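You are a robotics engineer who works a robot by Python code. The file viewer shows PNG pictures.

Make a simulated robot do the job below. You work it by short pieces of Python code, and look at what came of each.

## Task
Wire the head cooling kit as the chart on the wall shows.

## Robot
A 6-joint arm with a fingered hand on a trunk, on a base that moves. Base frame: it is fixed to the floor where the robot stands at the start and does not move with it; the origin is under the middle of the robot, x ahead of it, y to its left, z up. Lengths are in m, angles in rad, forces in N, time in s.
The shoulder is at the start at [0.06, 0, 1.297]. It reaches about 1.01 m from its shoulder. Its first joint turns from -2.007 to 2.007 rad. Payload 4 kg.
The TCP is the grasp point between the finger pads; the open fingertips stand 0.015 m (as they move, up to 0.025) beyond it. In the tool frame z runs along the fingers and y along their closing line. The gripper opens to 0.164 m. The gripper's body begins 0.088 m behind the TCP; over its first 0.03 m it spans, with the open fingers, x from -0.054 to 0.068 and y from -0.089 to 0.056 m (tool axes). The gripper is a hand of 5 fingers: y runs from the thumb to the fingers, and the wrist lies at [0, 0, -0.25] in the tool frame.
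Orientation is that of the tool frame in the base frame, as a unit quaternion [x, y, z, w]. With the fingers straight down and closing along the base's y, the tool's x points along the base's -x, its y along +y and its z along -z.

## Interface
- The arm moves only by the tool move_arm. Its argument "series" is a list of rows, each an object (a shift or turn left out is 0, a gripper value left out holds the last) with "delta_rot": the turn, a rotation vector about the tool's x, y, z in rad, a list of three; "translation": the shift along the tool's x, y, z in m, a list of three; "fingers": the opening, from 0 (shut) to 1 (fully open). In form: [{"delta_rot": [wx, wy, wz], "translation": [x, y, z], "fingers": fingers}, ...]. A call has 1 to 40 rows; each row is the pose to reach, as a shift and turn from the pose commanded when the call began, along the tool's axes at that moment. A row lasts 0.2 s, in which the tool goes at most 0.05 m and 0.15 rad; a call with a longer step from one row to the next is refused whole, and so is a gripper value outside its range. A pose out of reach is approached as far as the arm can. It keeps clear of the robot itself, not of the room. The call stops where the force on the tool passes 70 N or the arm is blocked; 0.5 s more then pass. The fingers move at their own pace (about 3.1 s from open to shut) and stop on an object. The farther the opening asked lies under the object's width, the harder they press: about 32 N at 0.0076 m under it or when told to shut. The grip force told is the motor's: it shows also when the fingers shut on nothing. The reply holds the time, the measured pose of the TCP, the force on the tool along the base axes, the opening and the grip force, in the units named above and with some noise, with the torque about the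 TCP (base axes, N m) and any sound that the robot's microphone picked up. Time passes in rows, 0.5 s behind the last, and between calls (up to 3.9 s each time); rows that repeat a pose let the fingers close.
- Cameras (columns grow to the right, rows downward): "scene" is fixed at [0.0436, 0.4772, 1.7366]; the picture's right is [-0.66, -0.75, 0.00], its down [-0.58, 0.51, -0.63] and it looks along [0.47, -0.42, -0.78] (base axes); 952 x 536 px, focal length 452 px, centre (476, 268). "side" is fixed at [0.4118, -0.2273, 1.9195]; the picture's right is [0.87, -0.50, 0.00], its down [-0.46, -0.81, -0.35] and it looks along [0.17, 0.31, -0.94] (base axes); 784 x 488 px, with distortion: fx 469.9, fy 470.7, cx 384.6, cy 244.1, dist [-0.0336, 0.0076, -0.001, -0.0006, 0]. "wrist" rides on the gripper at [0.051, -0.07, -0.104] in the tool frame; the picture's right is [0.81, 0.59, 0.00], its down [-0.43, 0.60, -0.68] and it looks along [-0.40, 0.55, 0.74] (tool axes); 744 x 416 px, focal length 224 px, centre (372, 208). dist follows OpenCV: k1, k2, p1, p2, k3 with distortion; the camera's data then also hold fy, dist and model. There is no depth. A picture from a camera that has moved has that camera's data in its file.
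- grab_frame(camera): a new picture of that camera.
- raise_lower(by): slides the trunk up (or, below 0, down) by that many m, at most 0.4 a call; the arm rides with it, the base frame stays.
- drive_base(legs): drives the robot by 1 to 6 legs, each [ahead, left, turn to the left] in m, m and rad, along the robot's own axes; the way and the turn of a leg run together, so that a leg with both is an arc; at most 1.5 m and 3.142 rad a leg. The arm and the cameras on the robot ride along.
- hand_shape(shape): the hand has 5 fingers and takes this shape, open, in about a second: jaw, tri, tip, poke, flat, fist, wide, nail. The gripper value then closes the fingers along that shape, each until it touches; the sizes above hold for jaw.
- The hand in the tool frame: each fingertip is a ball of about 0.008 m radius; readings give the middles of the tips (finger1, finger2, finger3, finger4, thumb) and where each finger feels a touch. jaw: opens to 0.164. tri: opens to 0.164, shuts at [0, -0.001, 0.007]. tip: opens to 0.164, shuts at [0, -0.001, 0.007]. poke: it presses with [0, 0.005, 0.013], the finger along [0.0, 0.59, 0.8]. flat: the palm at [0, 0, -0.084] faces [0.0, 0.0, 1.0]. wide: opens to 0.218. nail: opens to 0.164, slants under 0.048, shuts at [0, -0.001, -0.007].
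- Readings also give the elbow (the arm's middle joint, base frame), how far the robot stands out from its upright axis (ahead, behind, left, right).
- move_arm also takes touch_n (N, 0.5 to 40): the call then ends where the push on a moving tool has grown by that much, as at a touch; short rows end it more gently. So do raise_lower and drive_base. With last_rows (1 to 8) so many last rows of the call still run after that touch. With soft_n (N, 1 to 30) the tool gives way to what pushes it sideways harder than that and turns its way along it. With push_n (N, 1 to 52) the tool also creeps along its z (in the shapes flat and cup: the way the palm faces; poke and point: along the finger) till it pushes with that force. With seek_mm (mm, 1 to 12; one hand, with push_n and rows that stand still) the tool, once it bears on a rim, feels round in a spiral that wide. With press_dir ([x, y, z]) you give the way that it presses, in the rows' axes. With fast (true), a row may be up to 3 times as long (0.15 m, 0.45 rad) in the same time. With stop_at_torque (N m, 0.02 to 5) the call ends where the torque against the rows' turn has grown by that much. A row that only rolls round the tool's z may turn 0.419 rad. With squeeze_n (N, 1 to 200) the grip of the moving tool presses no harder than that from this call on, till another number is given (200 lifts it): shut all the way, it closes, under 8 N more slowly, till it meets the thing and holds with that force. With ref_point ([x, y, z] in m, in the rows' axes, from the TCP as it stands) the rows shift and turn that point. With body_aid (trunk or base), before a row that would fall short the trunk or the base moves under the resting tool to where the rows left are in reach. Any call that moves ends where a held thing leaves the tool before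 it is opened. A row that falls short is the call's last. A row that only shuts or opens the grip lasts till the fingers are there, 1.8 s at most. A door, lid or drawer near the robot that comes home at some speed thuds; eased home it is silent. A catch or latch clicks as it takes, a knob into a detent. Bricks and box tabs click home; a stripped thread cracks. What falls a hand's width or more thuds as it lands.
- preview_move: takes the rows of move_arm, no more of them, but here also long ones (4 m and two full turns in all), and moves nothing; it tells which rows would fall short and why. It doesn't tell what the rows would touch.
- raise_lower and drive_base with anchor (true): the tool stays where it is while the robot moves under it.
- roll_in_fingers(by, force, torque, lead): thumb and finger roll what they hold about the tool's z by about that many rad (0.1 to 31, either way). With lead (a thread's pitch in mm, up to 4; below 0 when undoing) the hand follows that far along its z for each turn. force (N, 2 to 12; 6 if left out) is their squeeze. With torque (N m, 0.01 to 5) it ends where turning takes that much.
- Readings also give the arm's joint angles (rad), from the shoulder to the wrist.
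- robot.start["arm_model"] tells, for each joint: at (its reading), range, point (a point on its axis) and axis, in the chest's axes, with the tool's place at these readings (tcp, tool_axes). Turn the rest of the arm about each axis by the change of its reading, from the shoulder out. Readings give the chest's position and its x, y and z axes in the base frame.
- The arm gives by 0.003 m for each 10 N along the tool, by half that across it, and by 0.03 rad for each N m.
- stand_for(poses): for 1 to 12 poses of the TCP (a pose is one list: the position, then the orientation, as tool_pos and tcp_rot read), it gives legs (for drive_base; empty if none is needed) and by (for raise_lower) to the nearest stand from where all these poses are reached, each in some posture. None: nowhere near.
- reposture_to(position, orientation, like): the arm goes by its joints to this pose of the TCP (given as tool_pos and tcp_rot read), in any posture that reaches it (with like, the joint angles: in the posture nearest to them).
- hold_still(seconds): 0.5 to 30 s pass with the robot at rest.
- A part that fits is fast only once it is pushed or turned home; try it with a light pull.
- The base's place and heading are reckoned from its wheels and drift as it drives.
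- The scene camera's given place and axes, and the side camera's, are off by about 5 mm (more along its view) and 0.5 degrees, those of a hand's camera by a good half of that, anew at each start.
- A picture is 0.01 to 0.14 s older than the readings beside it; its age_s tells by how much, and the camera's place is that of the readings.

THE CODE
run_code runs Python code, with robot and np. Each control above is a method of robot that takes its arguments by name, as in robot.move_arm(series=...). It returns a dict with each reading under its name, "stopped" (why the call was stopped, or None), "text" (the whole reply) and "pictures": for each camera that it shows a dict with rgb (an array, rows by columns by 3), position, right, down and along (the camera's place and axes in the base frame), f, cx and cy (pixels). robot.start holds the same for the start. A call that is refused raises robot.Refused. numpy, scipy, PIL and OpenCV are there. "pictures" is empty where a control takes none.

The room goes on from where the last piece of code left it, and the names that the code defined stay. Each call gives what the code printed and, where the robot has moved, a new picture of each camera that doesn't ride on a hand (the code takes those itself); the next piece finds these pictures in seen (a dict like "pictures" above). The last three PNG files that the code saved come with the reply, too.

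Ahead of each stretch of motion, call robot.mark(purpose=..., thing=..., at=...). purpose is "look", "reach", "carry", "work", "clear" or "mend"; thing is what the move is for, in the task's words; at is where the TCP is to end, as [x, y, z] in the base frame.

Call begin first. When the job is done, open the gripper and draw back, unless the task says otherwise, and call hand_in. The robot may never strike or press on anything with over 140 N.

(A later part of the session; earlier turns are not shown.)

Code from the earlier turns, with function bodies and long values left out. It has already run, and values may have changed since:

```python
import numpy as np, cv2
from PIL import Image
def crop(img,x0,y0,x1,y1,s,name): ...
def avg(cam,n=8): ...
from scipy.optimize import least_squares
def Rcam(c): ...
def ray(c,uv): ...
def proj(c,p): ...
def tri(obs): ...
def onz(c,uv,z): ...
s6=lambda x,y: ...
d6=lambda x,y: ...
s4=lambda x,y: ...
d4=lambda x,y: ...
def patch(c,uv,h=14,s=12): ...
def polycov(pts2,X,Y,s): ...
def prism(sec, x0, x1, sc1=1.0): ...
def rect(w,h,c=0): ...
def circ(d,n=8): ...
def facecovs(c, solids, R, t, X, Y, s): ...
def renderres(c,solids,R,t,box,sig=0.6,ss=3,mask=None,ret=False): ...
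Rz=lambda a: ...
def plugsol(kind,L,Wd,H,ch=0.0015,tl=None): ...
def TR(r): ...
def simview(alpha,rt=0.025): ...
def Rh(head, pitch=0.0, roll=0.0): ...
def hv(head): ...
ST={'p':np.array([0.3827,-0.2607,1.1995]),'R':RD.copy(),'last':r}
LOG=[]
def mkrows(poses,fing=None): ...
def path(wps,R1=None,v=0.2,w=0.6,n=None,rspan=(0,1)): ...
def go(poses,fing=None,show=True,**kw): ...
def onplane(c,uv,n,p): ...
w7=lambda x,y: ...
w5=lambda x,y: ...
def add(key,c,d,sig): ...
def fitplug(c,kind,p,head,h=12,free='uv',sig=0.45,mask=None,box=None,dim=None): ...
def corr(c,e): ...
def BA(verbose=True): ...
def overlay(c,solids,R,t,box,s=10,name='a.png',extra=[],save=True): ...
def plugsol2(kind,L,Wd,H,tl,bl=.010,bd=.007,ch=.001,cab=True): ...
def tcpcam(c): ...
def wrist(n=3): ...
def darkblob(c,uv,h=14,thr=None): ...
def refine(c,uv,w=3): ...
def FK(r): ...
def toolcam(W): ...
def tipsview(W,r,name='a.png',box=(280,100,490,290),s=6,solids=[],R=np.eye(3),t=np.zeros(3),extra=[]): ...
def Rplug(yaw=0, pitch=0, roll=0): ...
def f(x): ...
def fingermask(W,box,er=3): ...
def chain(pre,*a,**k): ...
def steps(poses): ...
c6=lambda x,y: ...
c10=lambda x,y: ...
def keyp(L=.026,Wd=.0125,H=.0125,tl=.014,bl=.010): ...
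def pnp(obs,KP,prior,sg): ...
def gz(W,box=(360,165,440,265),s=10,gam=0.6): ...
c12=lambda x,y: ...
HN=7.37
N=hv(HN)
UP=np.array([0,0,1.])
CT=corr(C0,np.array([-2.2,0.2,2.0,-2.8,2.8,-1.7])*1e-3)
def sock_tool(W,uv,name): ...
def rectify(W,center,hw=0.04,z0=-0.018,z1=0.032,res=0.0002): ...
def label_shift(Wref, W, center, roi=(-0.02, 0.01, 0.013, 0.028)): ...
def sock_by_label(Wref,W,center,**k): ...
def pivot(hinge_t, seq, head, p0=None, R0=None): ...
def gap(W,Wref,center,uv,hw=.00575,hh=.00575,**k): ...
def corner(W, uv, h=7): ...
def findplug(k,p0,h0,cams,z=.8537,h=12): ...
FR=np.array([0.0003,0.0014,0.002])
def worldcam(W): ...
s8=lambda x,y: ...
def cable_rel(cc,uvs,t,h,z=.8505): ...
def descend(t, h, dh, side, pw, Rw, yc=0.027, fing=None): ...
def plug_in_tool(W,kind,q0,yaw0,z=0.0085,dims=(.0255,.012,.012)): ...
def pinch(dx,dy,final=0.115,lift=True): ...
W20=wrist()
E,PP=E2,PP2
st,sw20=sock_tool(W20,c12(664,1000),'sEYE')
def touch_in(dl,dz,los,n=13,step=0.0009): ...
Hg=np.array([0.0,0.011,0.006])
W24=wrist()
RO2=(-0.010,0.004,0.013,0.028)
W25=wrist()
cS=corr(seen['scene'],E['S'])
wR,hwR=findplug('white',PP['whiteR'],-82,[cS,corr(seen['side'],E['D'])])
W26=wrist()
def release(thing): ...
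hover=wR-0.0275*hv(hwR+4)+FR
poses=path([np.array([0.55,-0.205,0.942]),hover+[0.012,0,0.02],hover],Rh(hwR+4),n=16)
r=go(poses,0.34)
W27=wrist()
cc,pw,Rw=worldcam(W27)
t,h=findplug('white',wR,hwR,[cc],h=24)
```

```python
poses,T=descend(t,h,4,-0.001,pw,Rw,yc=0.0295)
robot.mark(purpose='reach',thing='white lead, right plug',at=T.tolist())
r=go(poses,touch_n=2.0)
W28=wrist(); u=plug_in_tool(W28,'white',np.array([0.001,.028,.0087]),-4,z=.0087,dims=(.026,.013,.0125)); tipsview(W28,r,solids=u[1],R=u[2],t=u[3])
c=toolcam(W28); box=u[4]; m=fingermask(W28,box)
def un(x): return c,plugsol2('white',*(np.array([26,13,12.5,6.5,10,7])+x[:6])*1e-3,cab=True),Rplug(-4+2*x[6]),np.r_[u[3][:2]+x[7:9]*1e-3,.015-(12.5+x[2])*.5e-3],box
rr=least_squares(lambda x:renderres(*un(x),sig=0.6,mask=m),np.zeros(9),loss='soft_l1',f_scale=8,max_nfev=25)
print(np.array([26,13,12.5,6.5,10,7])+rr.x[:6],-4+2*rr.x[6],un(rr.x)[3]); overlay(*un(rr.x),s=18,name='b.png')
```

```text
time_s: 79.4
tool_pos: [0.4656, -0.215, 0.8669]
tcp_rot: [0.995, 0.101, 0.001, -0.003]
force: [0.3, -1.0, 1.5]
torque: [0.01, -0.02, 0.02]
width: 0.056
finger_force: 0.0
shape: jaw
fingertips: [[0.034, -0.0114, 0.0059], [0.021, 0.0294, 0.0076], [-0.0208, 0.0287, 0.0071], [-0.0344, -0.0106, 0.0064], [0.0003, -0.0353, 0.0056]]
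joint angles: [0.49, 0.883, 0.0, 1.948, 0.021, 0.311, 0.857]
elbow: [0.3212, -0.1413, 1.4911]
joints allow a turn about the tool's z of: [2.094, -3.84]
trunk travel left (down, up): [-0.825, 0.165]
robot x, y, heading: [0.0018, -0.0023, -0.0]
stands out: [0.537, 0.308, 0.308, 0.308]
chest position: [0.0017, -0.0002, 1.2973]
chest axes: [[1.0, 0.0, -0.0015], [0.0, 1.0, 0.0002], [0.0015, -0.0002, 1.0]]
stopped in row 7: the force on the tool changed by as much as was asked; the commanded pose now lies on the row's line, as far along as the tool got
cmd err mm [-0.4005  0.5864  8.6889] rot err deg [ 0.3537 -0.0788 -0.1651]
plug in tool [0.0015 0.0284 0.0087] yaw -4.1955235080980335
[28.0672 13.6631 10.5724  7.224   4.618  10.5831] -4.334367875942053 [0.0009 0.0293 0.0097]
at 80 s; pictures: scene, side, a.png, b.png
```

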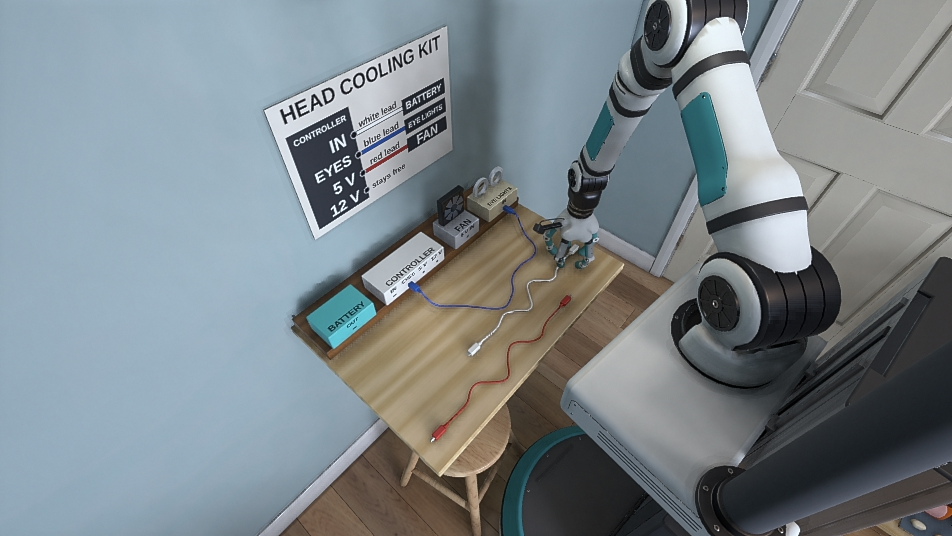

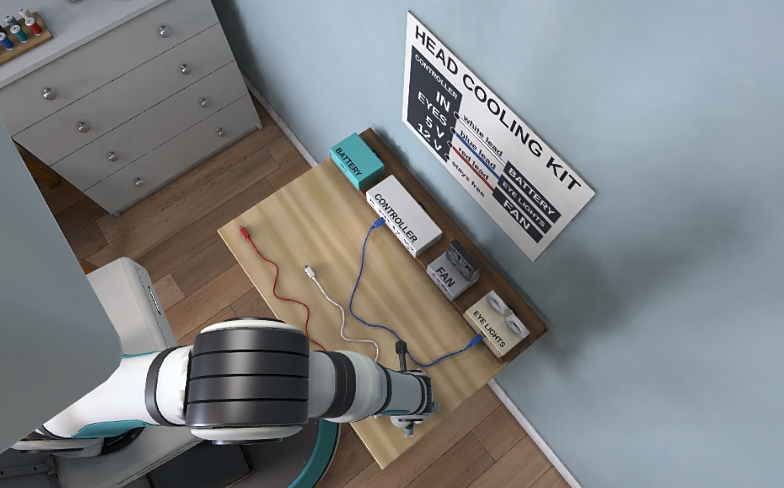

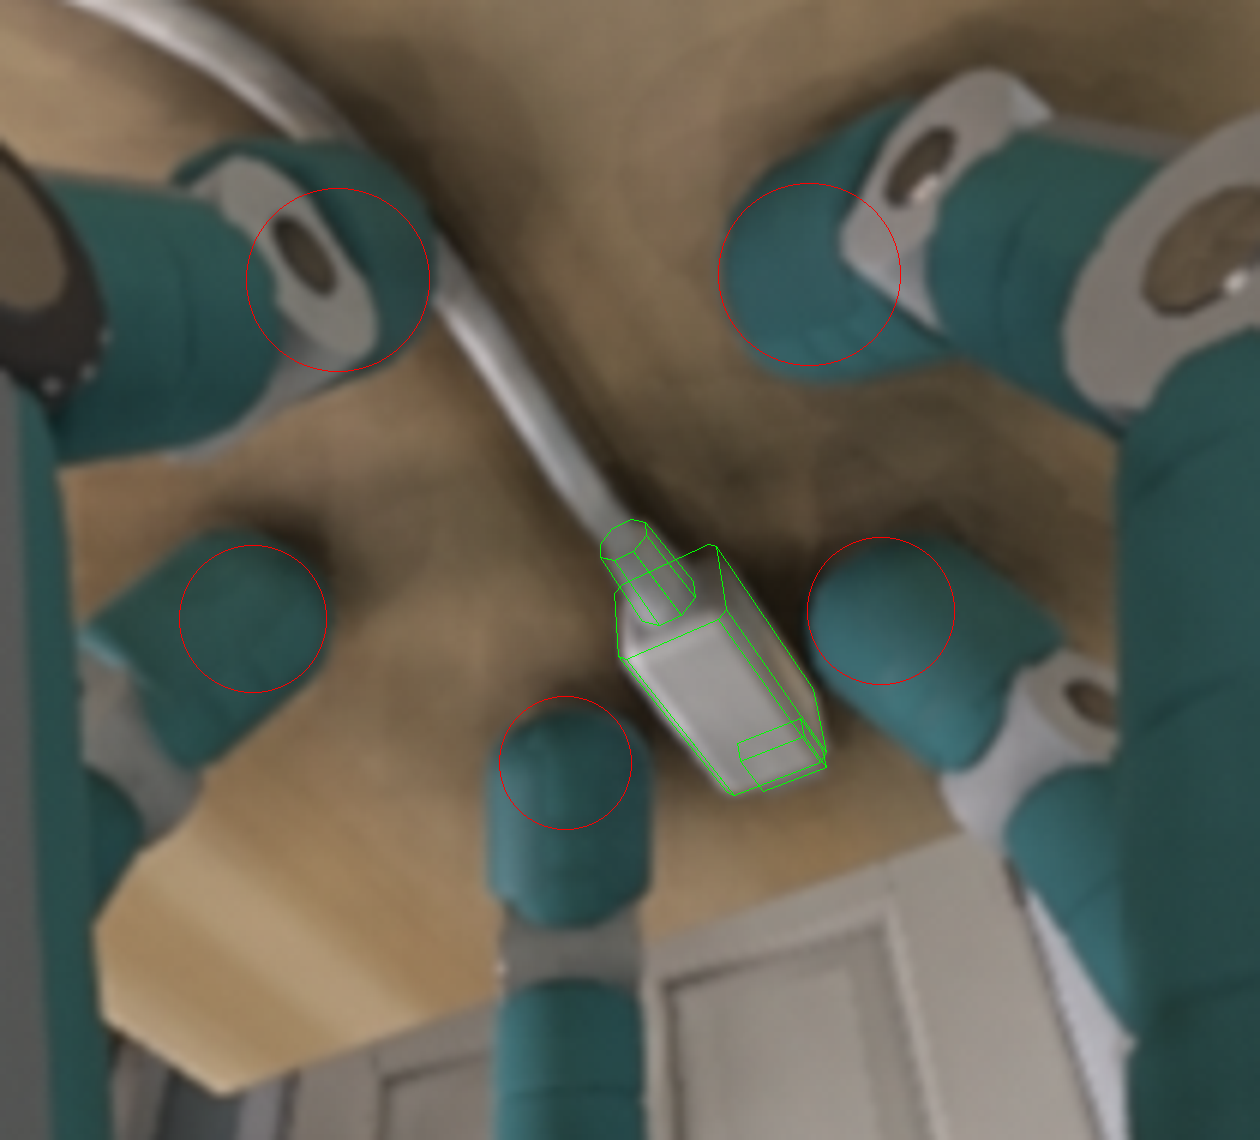

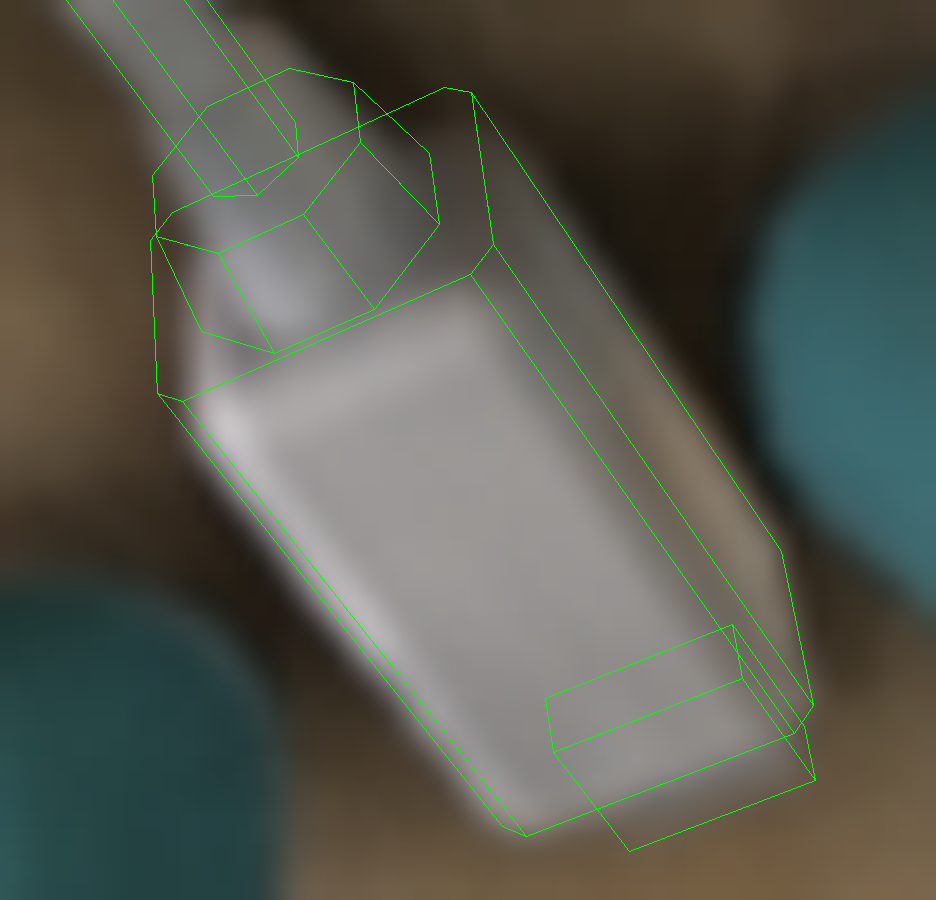

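```python
def pinch(dx,dy,dh=0,dz=0.0005,vals=(0.31,0.20,0.175,0.15),fw=0.0022):
    p=ST['p'].copy(); R0=ST['R']; R=Rz(np.radians(dh))@R0; X,Y=R[:,0],R[:,1]
    hg=np.array([0,.02,0]); a=p+R0@hg-R@hg+dx*X+dy*Y+dz*UP
    poses=[(a,R),(a,R),(a+0.45*fw*Y,R),(a+0.9*fw*Y+0.0003*UP,R),(a+fw*Y+0.0015*UP,R),(a+fw*Y+0.005*UP,R),(a+fw*Y+0.010*UP,R),(a+fw*Y+0.015*UP,R)]
    return go(poses,list(vals)+[vals[-1]]*4)
robot.mark(purpose='reach',thing='white lead, right plug',at=ST['p'].tolist())
r=pinch(0.0,0.0,dh=2.5,dz=0.0002)
W29=wrist(); gz(W29,s=12,gam=.8).save('a.png')
```

```text
time_s: 82.3
tool_pos: [0.4661, -0.2181, 0.8809]
tcp_rot: [0.992, 0.124, 0.001, -0.003]
force: [-0.5, -0.8, 0.0]
torque: [-0.01, 0.0, -0.02]
width: 0.0239
finger_force: 0.2
shape: jaw
fingertips: [[0.0192, -0.0066, 0.0061], [0.0118, 0.0167, 0.0073], [-0.0119, 0.0165, 0.007], [-0.0191, -0.0062, 0.0066], [0.0003, -0.0202, 0.0074]]
joint angles: [0.496, 0.846, 0.0, 1.96, 0.017, 0.335, 0.81]
elbow: [0.3139, -0.1378, 1.5004]
joints allow a turn about the tool's z of: [2.094, -3.84]
trunk travel left (down, up): [-0.825, 0.165]
robot x, y, heading: [0.0018, -0.0023, -0.0]
stands out: [0.526, 0.308, 0.308, 0.308]
chest position: [0.0017, -0.0001, 1.2973]
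chest axes: [[1.0, 0.0, -0.0014], [0.0, 1.0, 0.0001], [0.0014, -0.0001, 1.0]]
cmd err mm [ 0.8084 -0.7714 -1.2   ] rot err deg [ 0.3554 -0.0711 -0.0073]
at 82 s; pictures: scene, side, a.png
```

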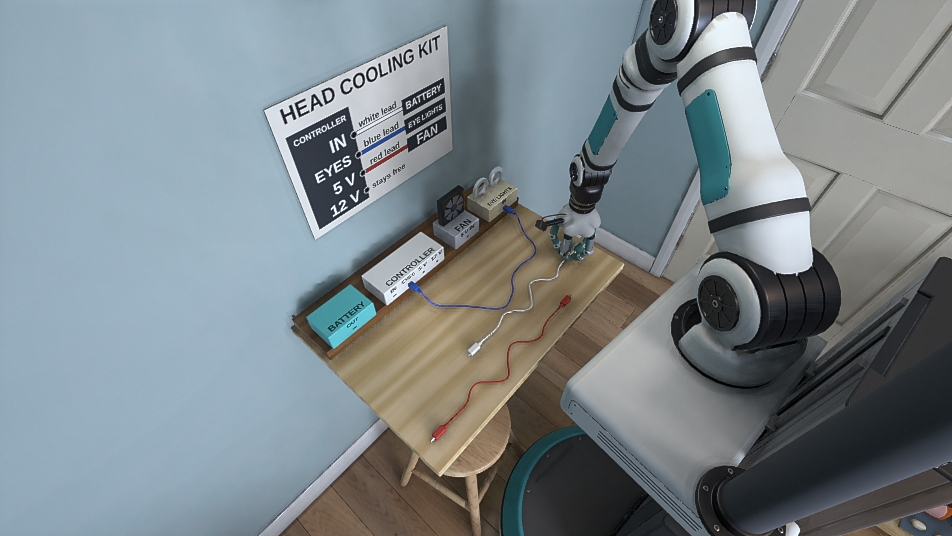

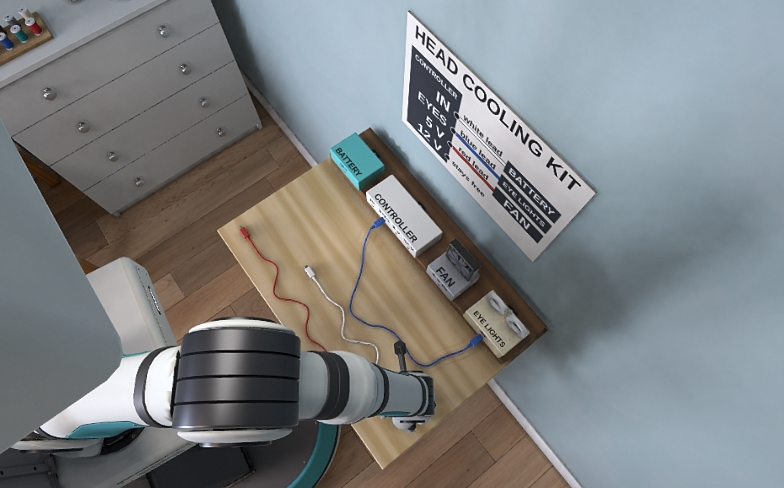

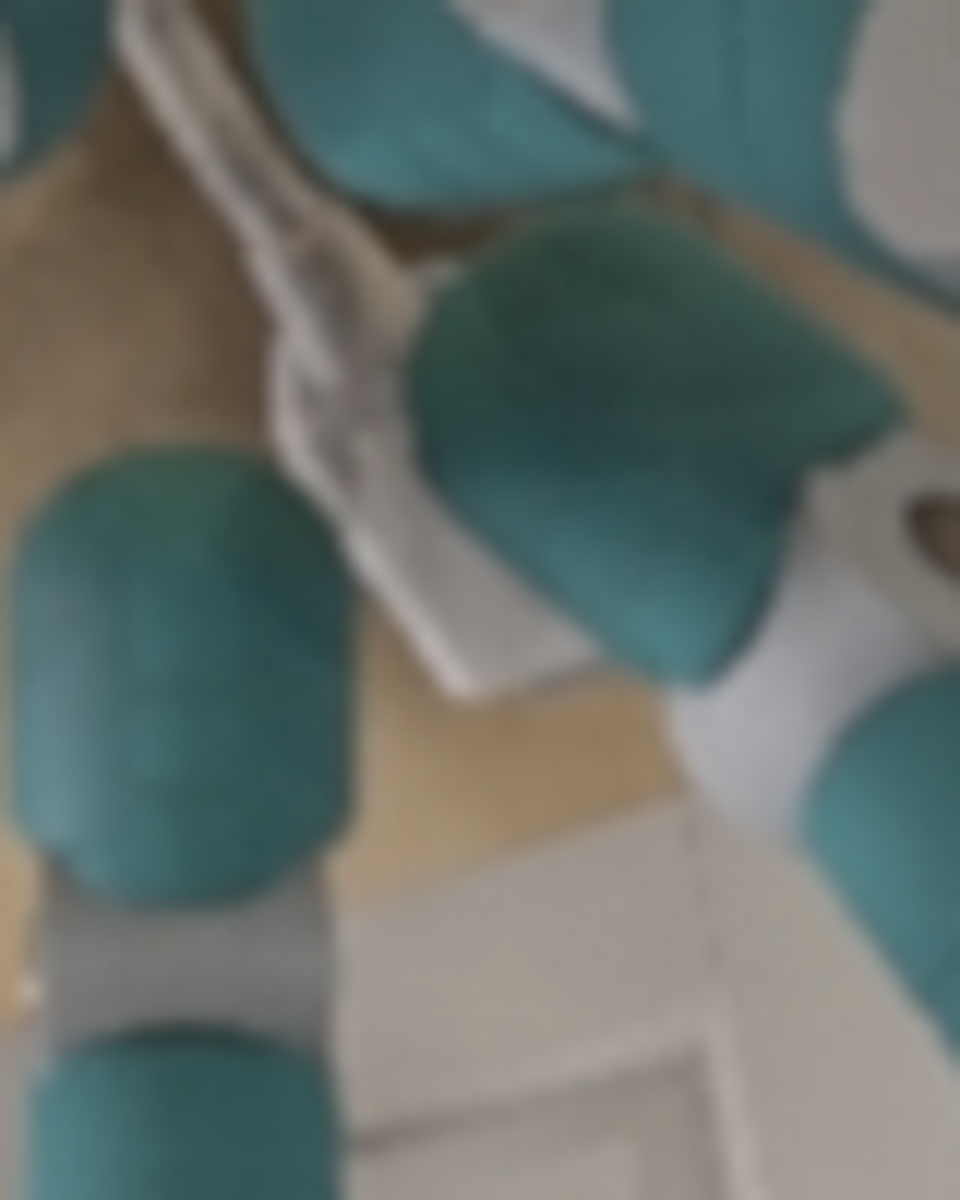

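```python
W=W29; c=toolcam(W); z=0.0097+0.0140
box=(372,160,420,228); m=fingermask(W,box)
sol=plugsol2('white',.026,.013,.0125,.0065,.010,.007,cab=False)
q0=onplane(CT,c12(455,700),np.array([0,0,1.]),np.array([0,0,z-.006])); print('corner',q0)
un=lambda x:(c,sol,Rplug(-5+2*x[2]),np.r_[q0[:2]+[.006,-.013]+x[:2]*1e-3,z],box)
rr=least_squares(lambda x:renderres(*un(x),sig=0.6,mask=m),np.zeros(3),loss='soft_l1',f_scale=8,max_nfev=25)
print(un(rr.x)[3],-5+2*rr.x[2]); overlay(*un(rr.x),s=14,name='b.png')
cc,pw,Rw=worldcam(W); cc8,pw8,Rw8=worldcam(W28)
print(pw+Rw@un(rr.x)[3], pw8+Rw8@np.array([0.0009,.0293,.0097]), pw,pw8)
tipsview(W29,r)
```

```text
corner [-0.0099  0.0455  0.0177]
[-0.0021  0.034   0.0237] -5.916649958982003
[ 0.4729 -0.2501  0.8573] [ 0.4738 -0.2428  0.8561] [ 0.4666 -0.2168  0.8811] [ 0.467  -0.2144  0.8659]
at 82 s; pictures: b.png, a.png
```

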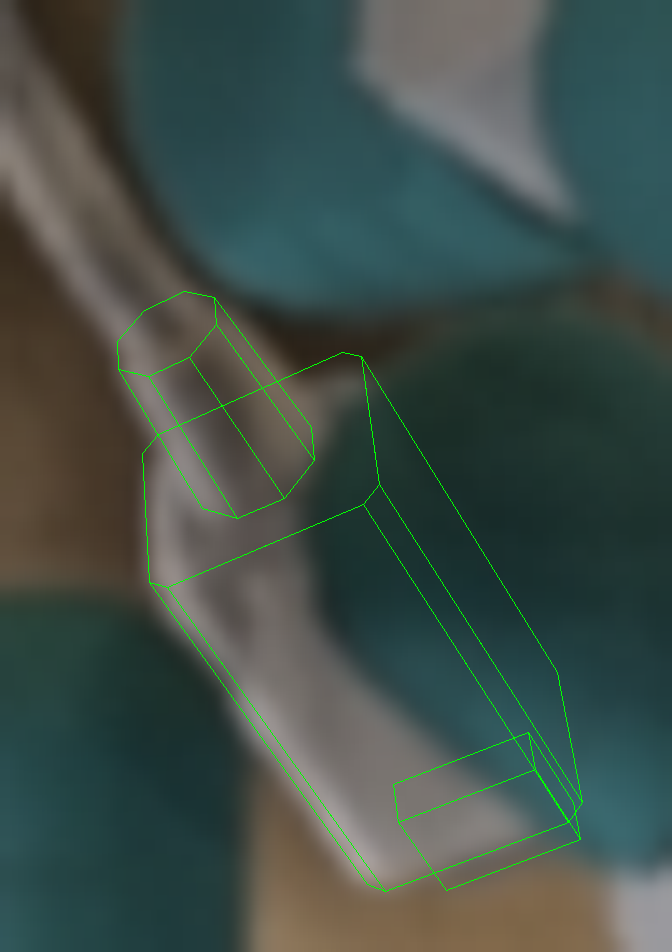

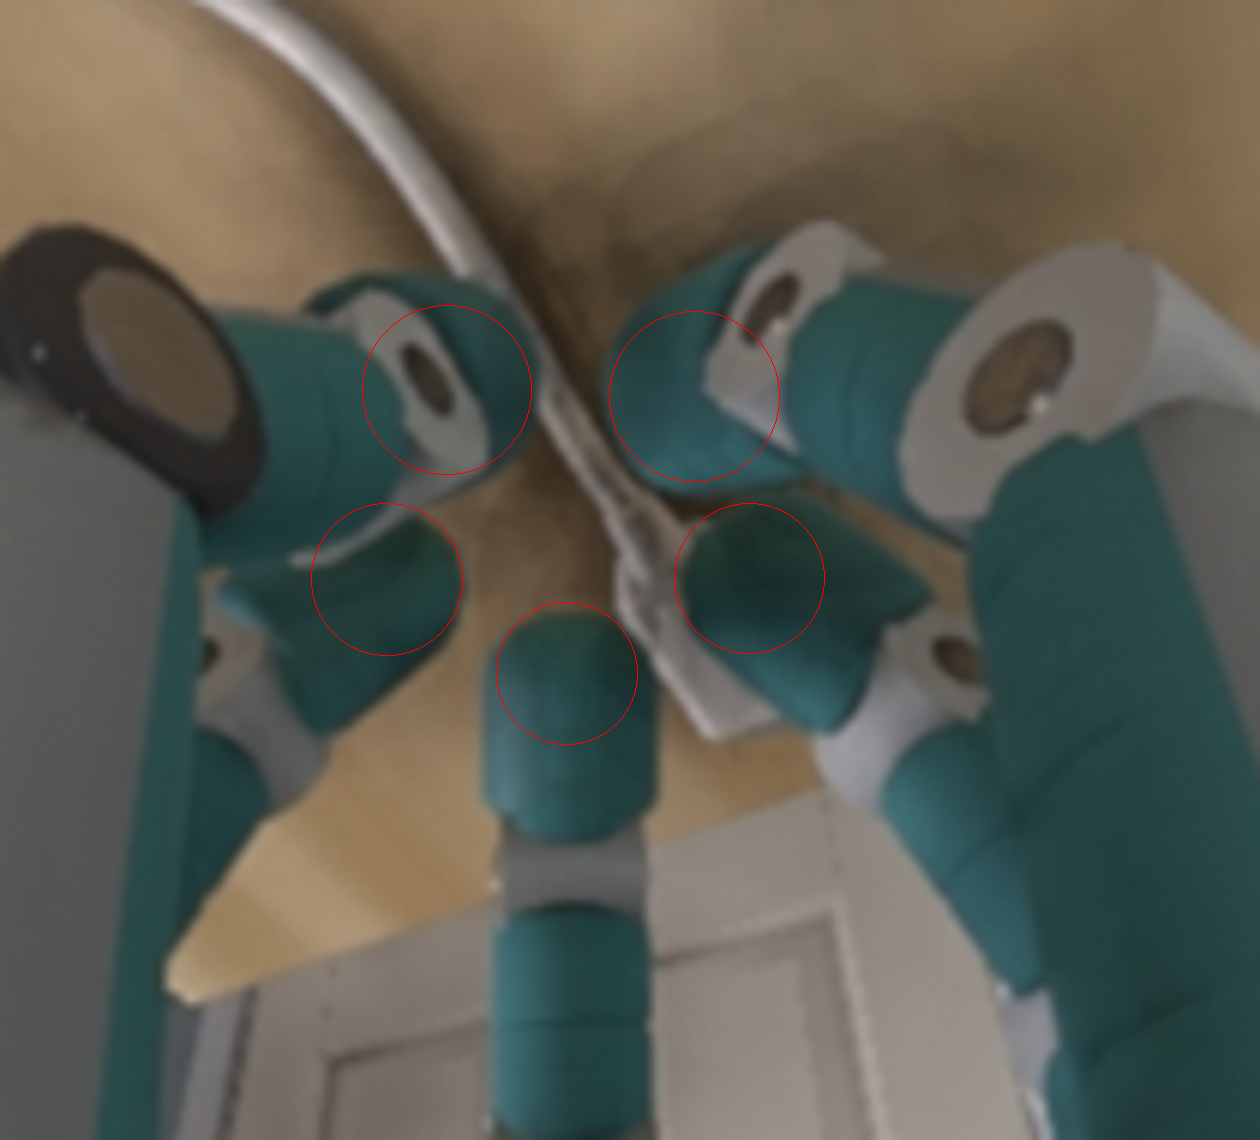

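```python
q=un(rr.x)[3]; yw=-5+2*rr.x[2]
t=pw+Rw@q; h=np.degrees(np.arctan2(Rw[1,1],Rw[0,1]))+yw
cable_rel(cc,[c6(*k) for k in [(560,410),(470,262),(400,152),(330,72),(260,20)]],t,h,z=t[2]-0.0038)
poses,T=descend(t,h,8,-0.0008,pw,Rw,yc=0.0265)
a=poses[4][0]; Rc=poses[-1][1]
poses=path([a+0.008*UP,a],Rc,n=5,rspan=(0,.6))+poses[5:]
robot.mark(purpose='mend',thing='white lead, right plug',at=T.tolist())
r=go(poses,0.29,touch_n=2.0)
W30=wrist(); u=plug_in_tool(W30,'white',np.array([0.001,.027,.0087]),-8,z=.0087,dims=(.026,.013,.0125)); tipsview(W30,r,solids=u[1],R=u[2],t=u[3])
```

```text
[(-35, np.float64(-1.4)), (-56, np.float64(-0.6)), (-69, np.float64(-0.3)), (-79, np.float64(-1.7)), (-86, np.float64(-4.5))]
time_s: 85.5
tool_pos: [0.4646, -0.2241, 0.8659]
tcp_rot: [0.99, 0.139, 0.0, -0.002]
force: [0.4, 0.1, -0.7]
torque: [0.0, 0.0, -0.01]
width: 0.0478
finger_force: 0.1
shape: jaw
fingertips: [[0.0305, -0.0103, 0.0059], [0.0186, 0.0258, 0.0062], [-0.0189, 0.0247, 0.0064], [-0.0304, -0.0098, 0.0068], [-0.0002, -0.0318, 0.0059]]
joint angles: [0.51, 0.89, 0.0, 1.932, 0.016, 0.321, 0.766]
elbow: [0.32, -0.1463, 1.4913]
joints allow a turn about the tool's z of: [2.269, -3.665]
trunk travel left (down, up): [-0.825, 0.165]
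robot x, y, heading: [0.0018, -0.0023, -0.0]
stands out: [0.531, 0.308, 0.308, 0.308]
chest position: [0.0017, -0.0002, 1.2972]
chest axes: [[1.0, 0.0, -0.0015], [0.0, 1.0, 0.0002], [0.0015, -0.0002, 1.0]]
stopped in row 13: the force on the tool changed by as much as was asked; the commanded pose now lies on the row's line, as far along as the tool got
cmd err mm [0.2998 1.0257 3.9805] rot err deg [ 0.2269  0.0326 -0.3566]
plug in tool [0.0002 0.0269 0.0087] yaw -7.576815856257549
at 85 s; pictures: scene, side, a.png
```

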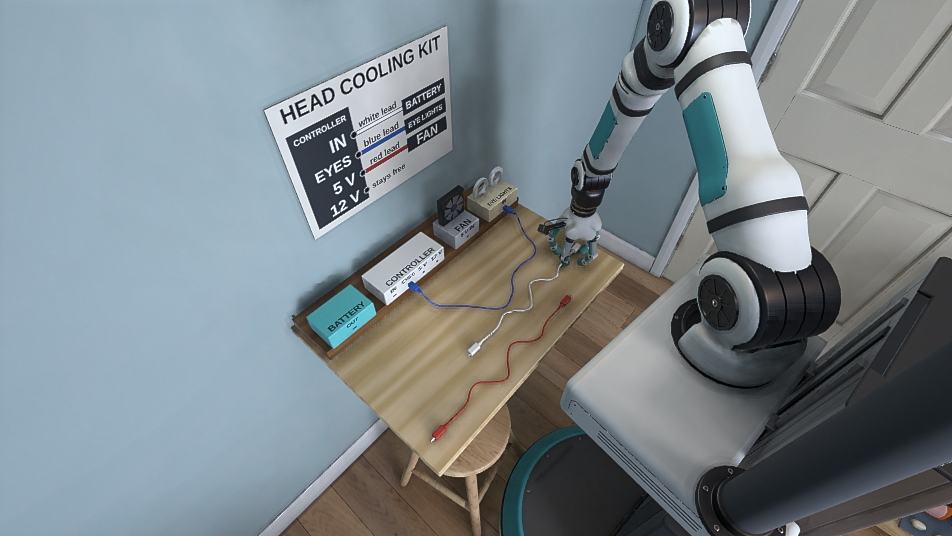

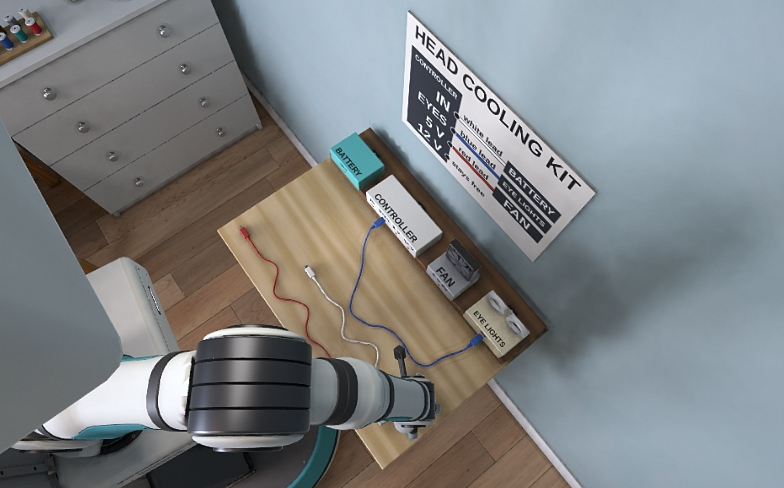

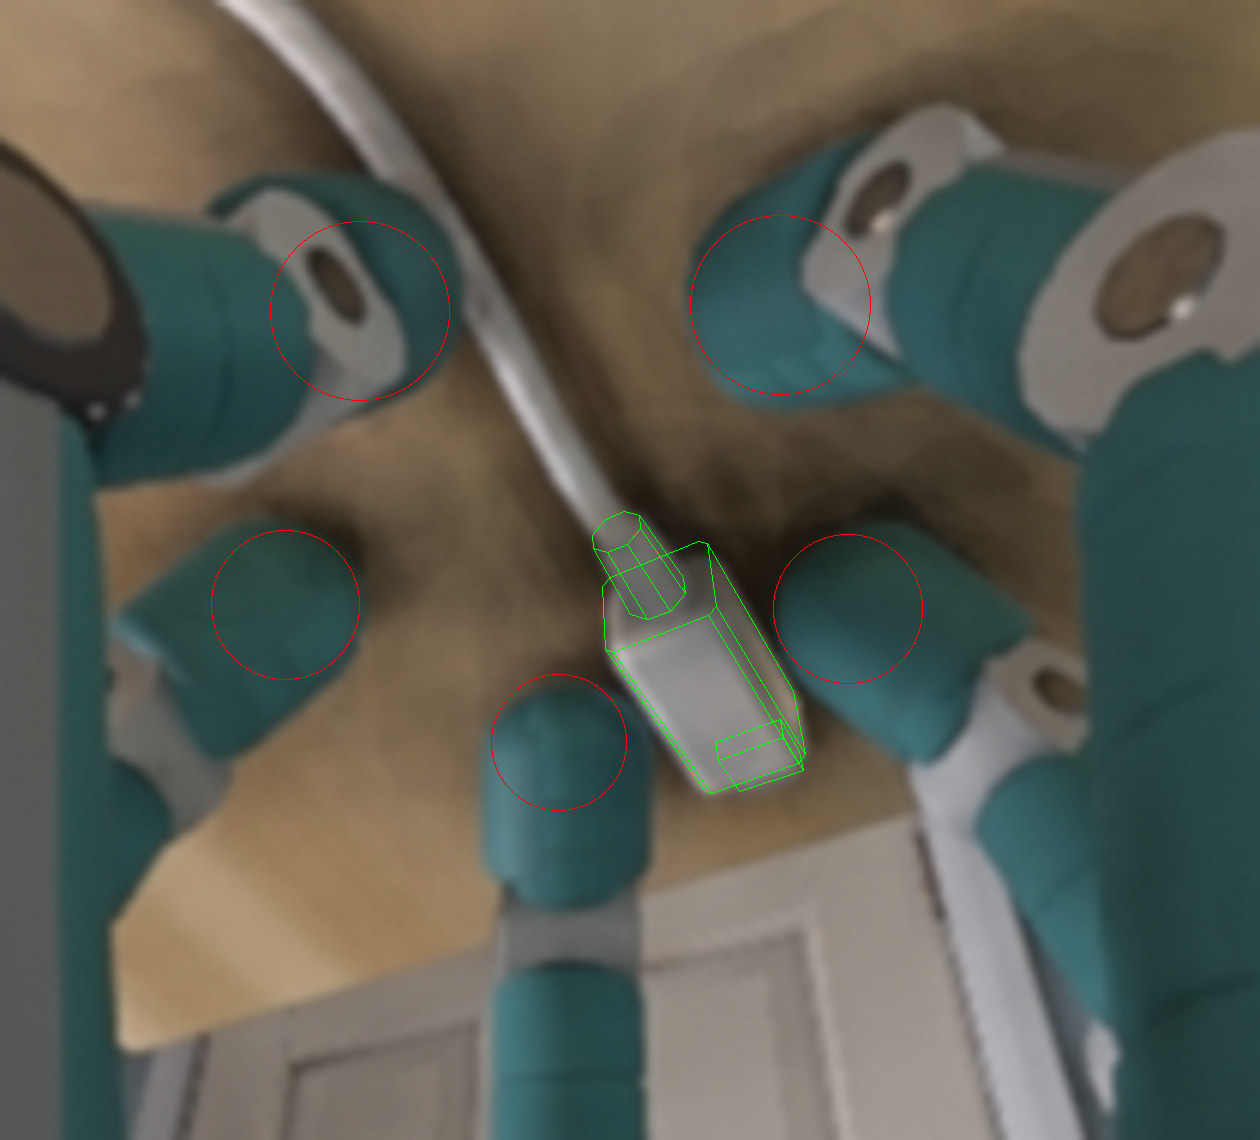

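```python
def close_on(dx=0,dy=0,dz=0.0,vals=(0.20,0.17,0.14),fw=0.0026):
    p=ST['p'].copy(); R=ST['R']; X,Y=R[:,0],R[:,1]; a=p+dx*X+dy*Y+dz*UP
    poses=[(a,R),(a+0.5*fw*Y,R),(a+fw*Y,R)]
    return go(poses,list(vals))
def both(r):
    t=r.get('touch'); return t is not None and 'touch: [-, [' in r['text'] and '], [' in r['text'].split('touch: ')[1].split('\n')[0]
robot.mark(purpose='mend',thing='white lead, right plug',at=ST['p'].tolist())
r=close_on(0,0.0005,-0.0002)
W31=wrist(); im1=gz(W31,s=12,gam=.8)
if both(r):
    robot.mark(purpose='carry',thing='white lead, right plug',at=(ST['p']+0.018*UP).tolist())
    r=go([(ST['p']+k*UP,ST['R']) for k in (.002,.007,.013,.018)])
W32=wrist(); Image.fromarray(np.hstack([np.array(im1),np.array(gz(W32,s=12,gam=.8))])).save('a.png')
```

```text
time_s: 87.2
tool_pos: [0.4661, -0.2277, 0.8653]
tcp_rot: [0.99, 0.139, -0.001, -0.003]
force: [0.3, -0.4, 0.9]
torque: [0.02, -0.03, 0.02]
width: 0.0271
finger_force: 24.6
shape: jaw
fingertips: [[0.006, -0.0012, -0.0028], [0.0119, 0.0074, 0.0015], [-0.0118, 0.008, 0.0024], [-0.0048, -0.0013, -0.0034], [0.0002, -0.0103, 0.0007]]
touch: [-, [0.0087, 0.0057, 0.0051], -, -, -]
joint angles: [0.515, 0.895, 0.0, 1.922, 0.017, 0.326, 0.759]
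elbow: [0.3225, -0.1438, 1.4868]
joints allow a turn about the tool's z of: [2.269, -3.665]
trunk travel left (down, up): [-0.825, 0.165]
robot x, y, heading: [0.0018, -0.0023, -0.0]
stands out: [0.526, 0.308, 0.308, 0.308]
chest position: [0.0017, -0.0002, 1.2973]
chest axes: [[1.0, 0.0, -0.0015], [0.0, 1.0, 0.0002], [0.0015, -0.0002, 1.0]]
cmd err mm [ 0.6278 -0.6252 -0.4   ] rot err deg [ 0.3241  0.1623 -0.3566]
at 87 s; pictures: scene, side, a.png
```

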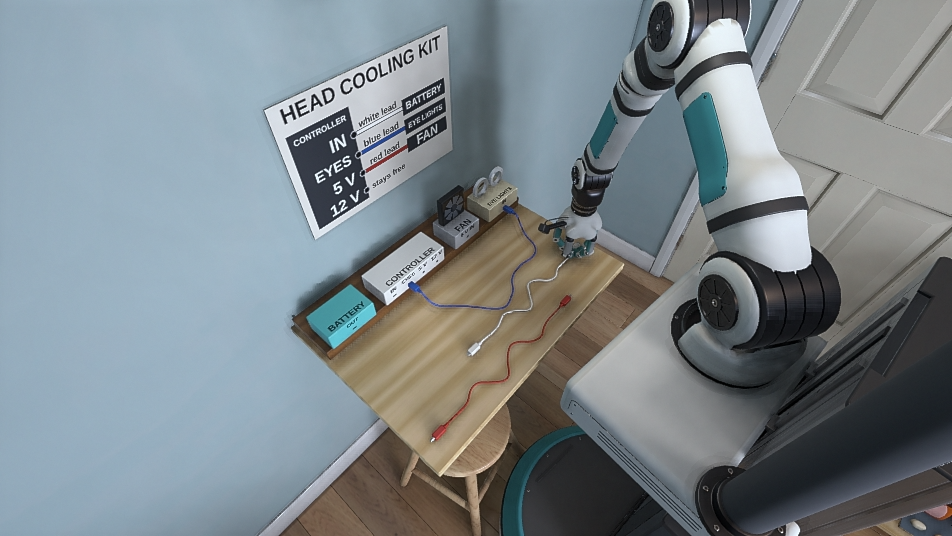

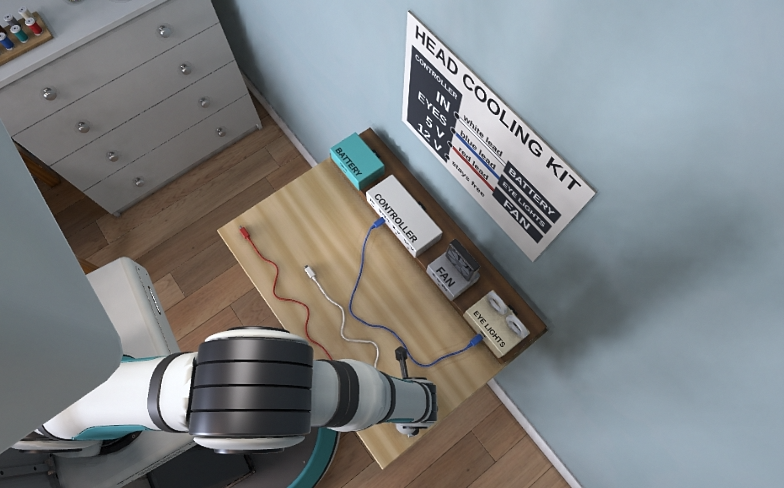

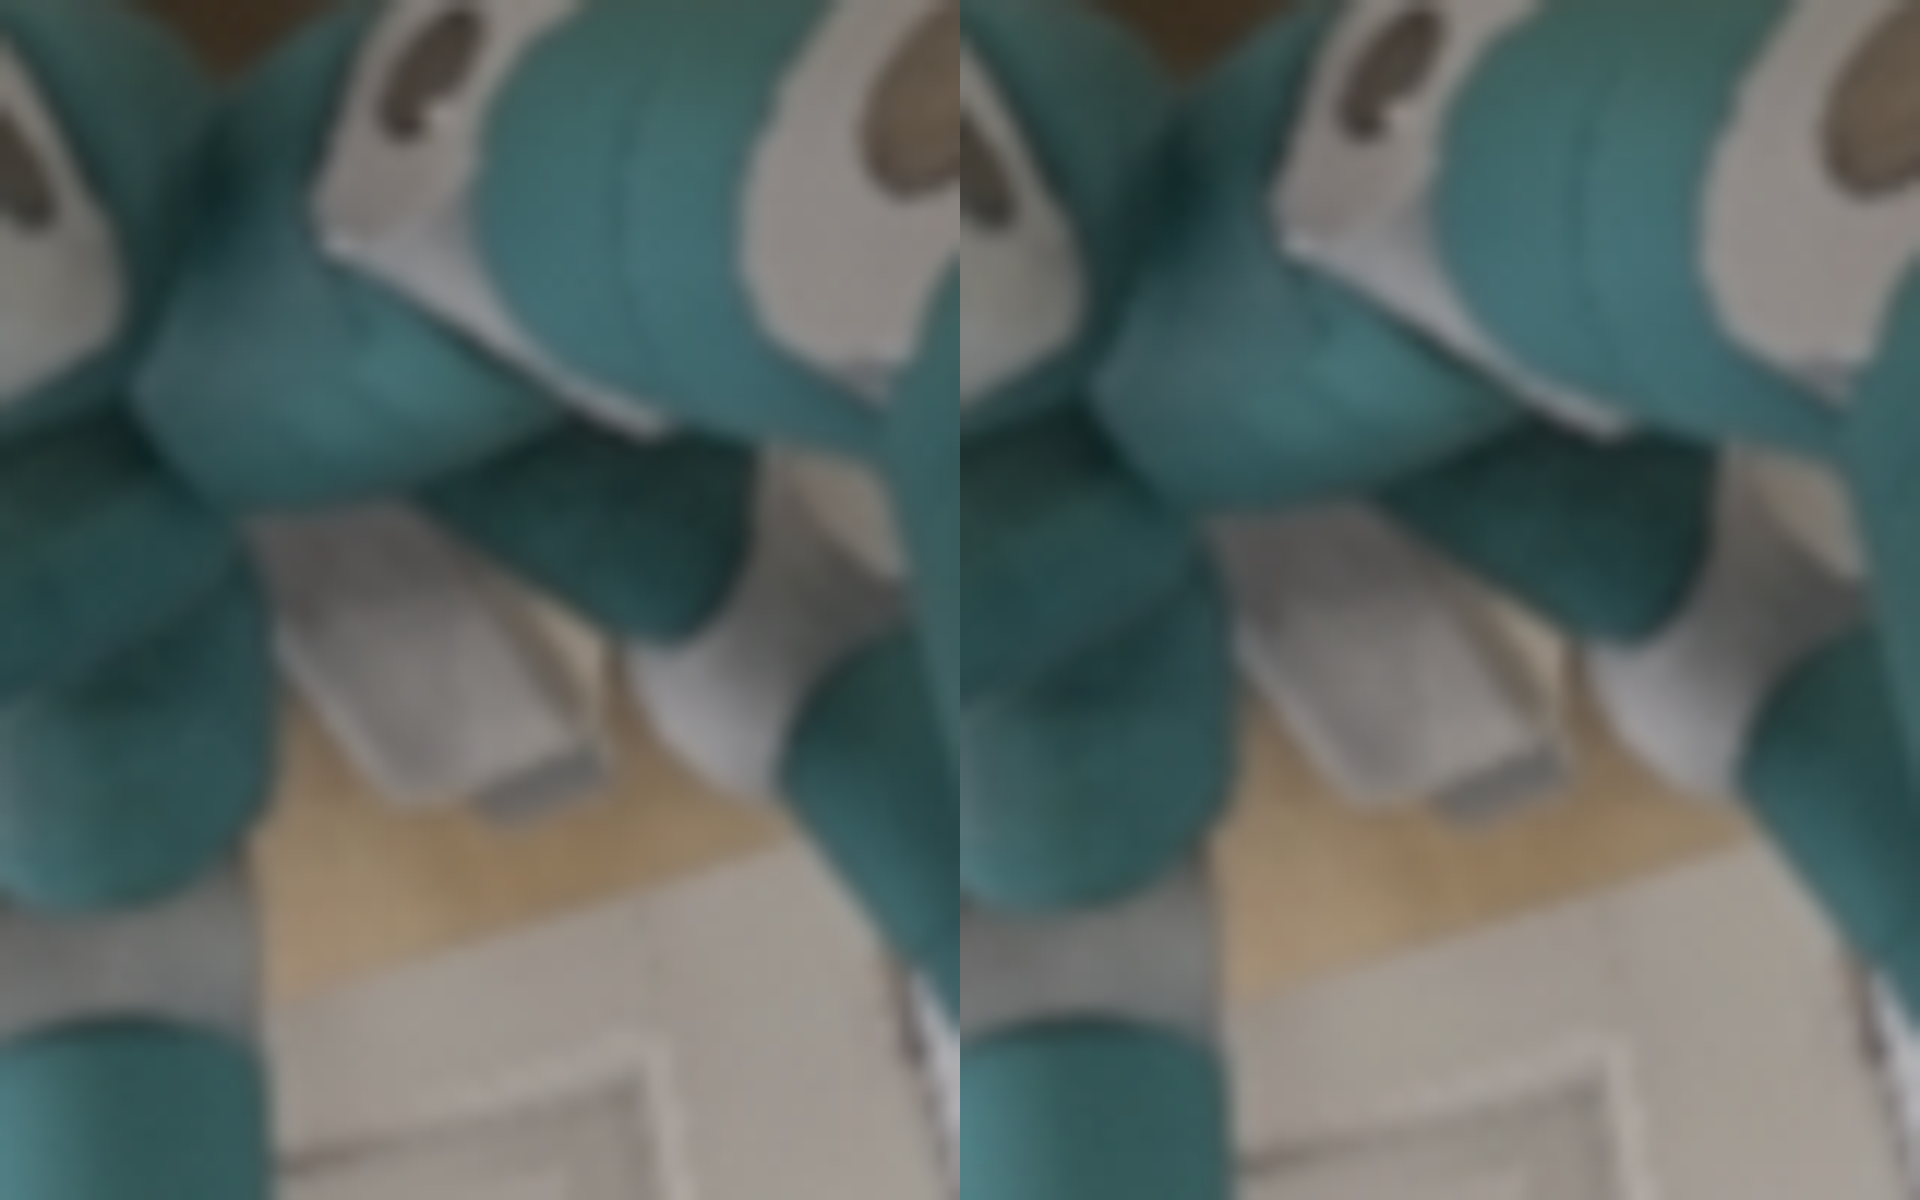

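```python
W33=wrist(); tipsview(W33,r)
def keyw(L=.026,Wd=.013,H=.0125,tl=.0065,bl=.010):
    k=keyp(L,Wd,H,tl,bl); k['tf']=np.array([L/2+tl,-.0041,.0012]); k['tn']=np.array([L/2+tl,.0041,.0012]); return k
KW=keyw()
o={'ftf':(c12(395,806),.5),'tf':(c12(497,832),.6),'tn':(c12(608,780),.6),'ftn':(c12(575,738),1.2)}
Rp,tp=pnp(o,KW,np.array([0,8,-5,0,0]),np.array([2,1.5,6,15,3]))
gz(W33,s=12,gam=.8).save('b.png')
for x in LOG[2:5]: print(x['time_s'],x['width'],x['finger_force'])
```

```text
c mm [-1.9821 22.9839  7.7535] ypr [-1.8037 13.195   1.3854] sd [0.8796 1.4766 1.3619 2.3524 3.2051 2.4098] tip [-0.0026  0.042   0.0033] res [ 0.3  0.1 -1.1 -0.2  0.6  0.2  0.5 -0.5 -0.9 -0.2  0.5  0.9  0.5]
13.4 0.0227 0.0
15.9 0.0165 0.1
20.2 0.0164 0.0
at 87 s; pictures: a.png, b.png
```

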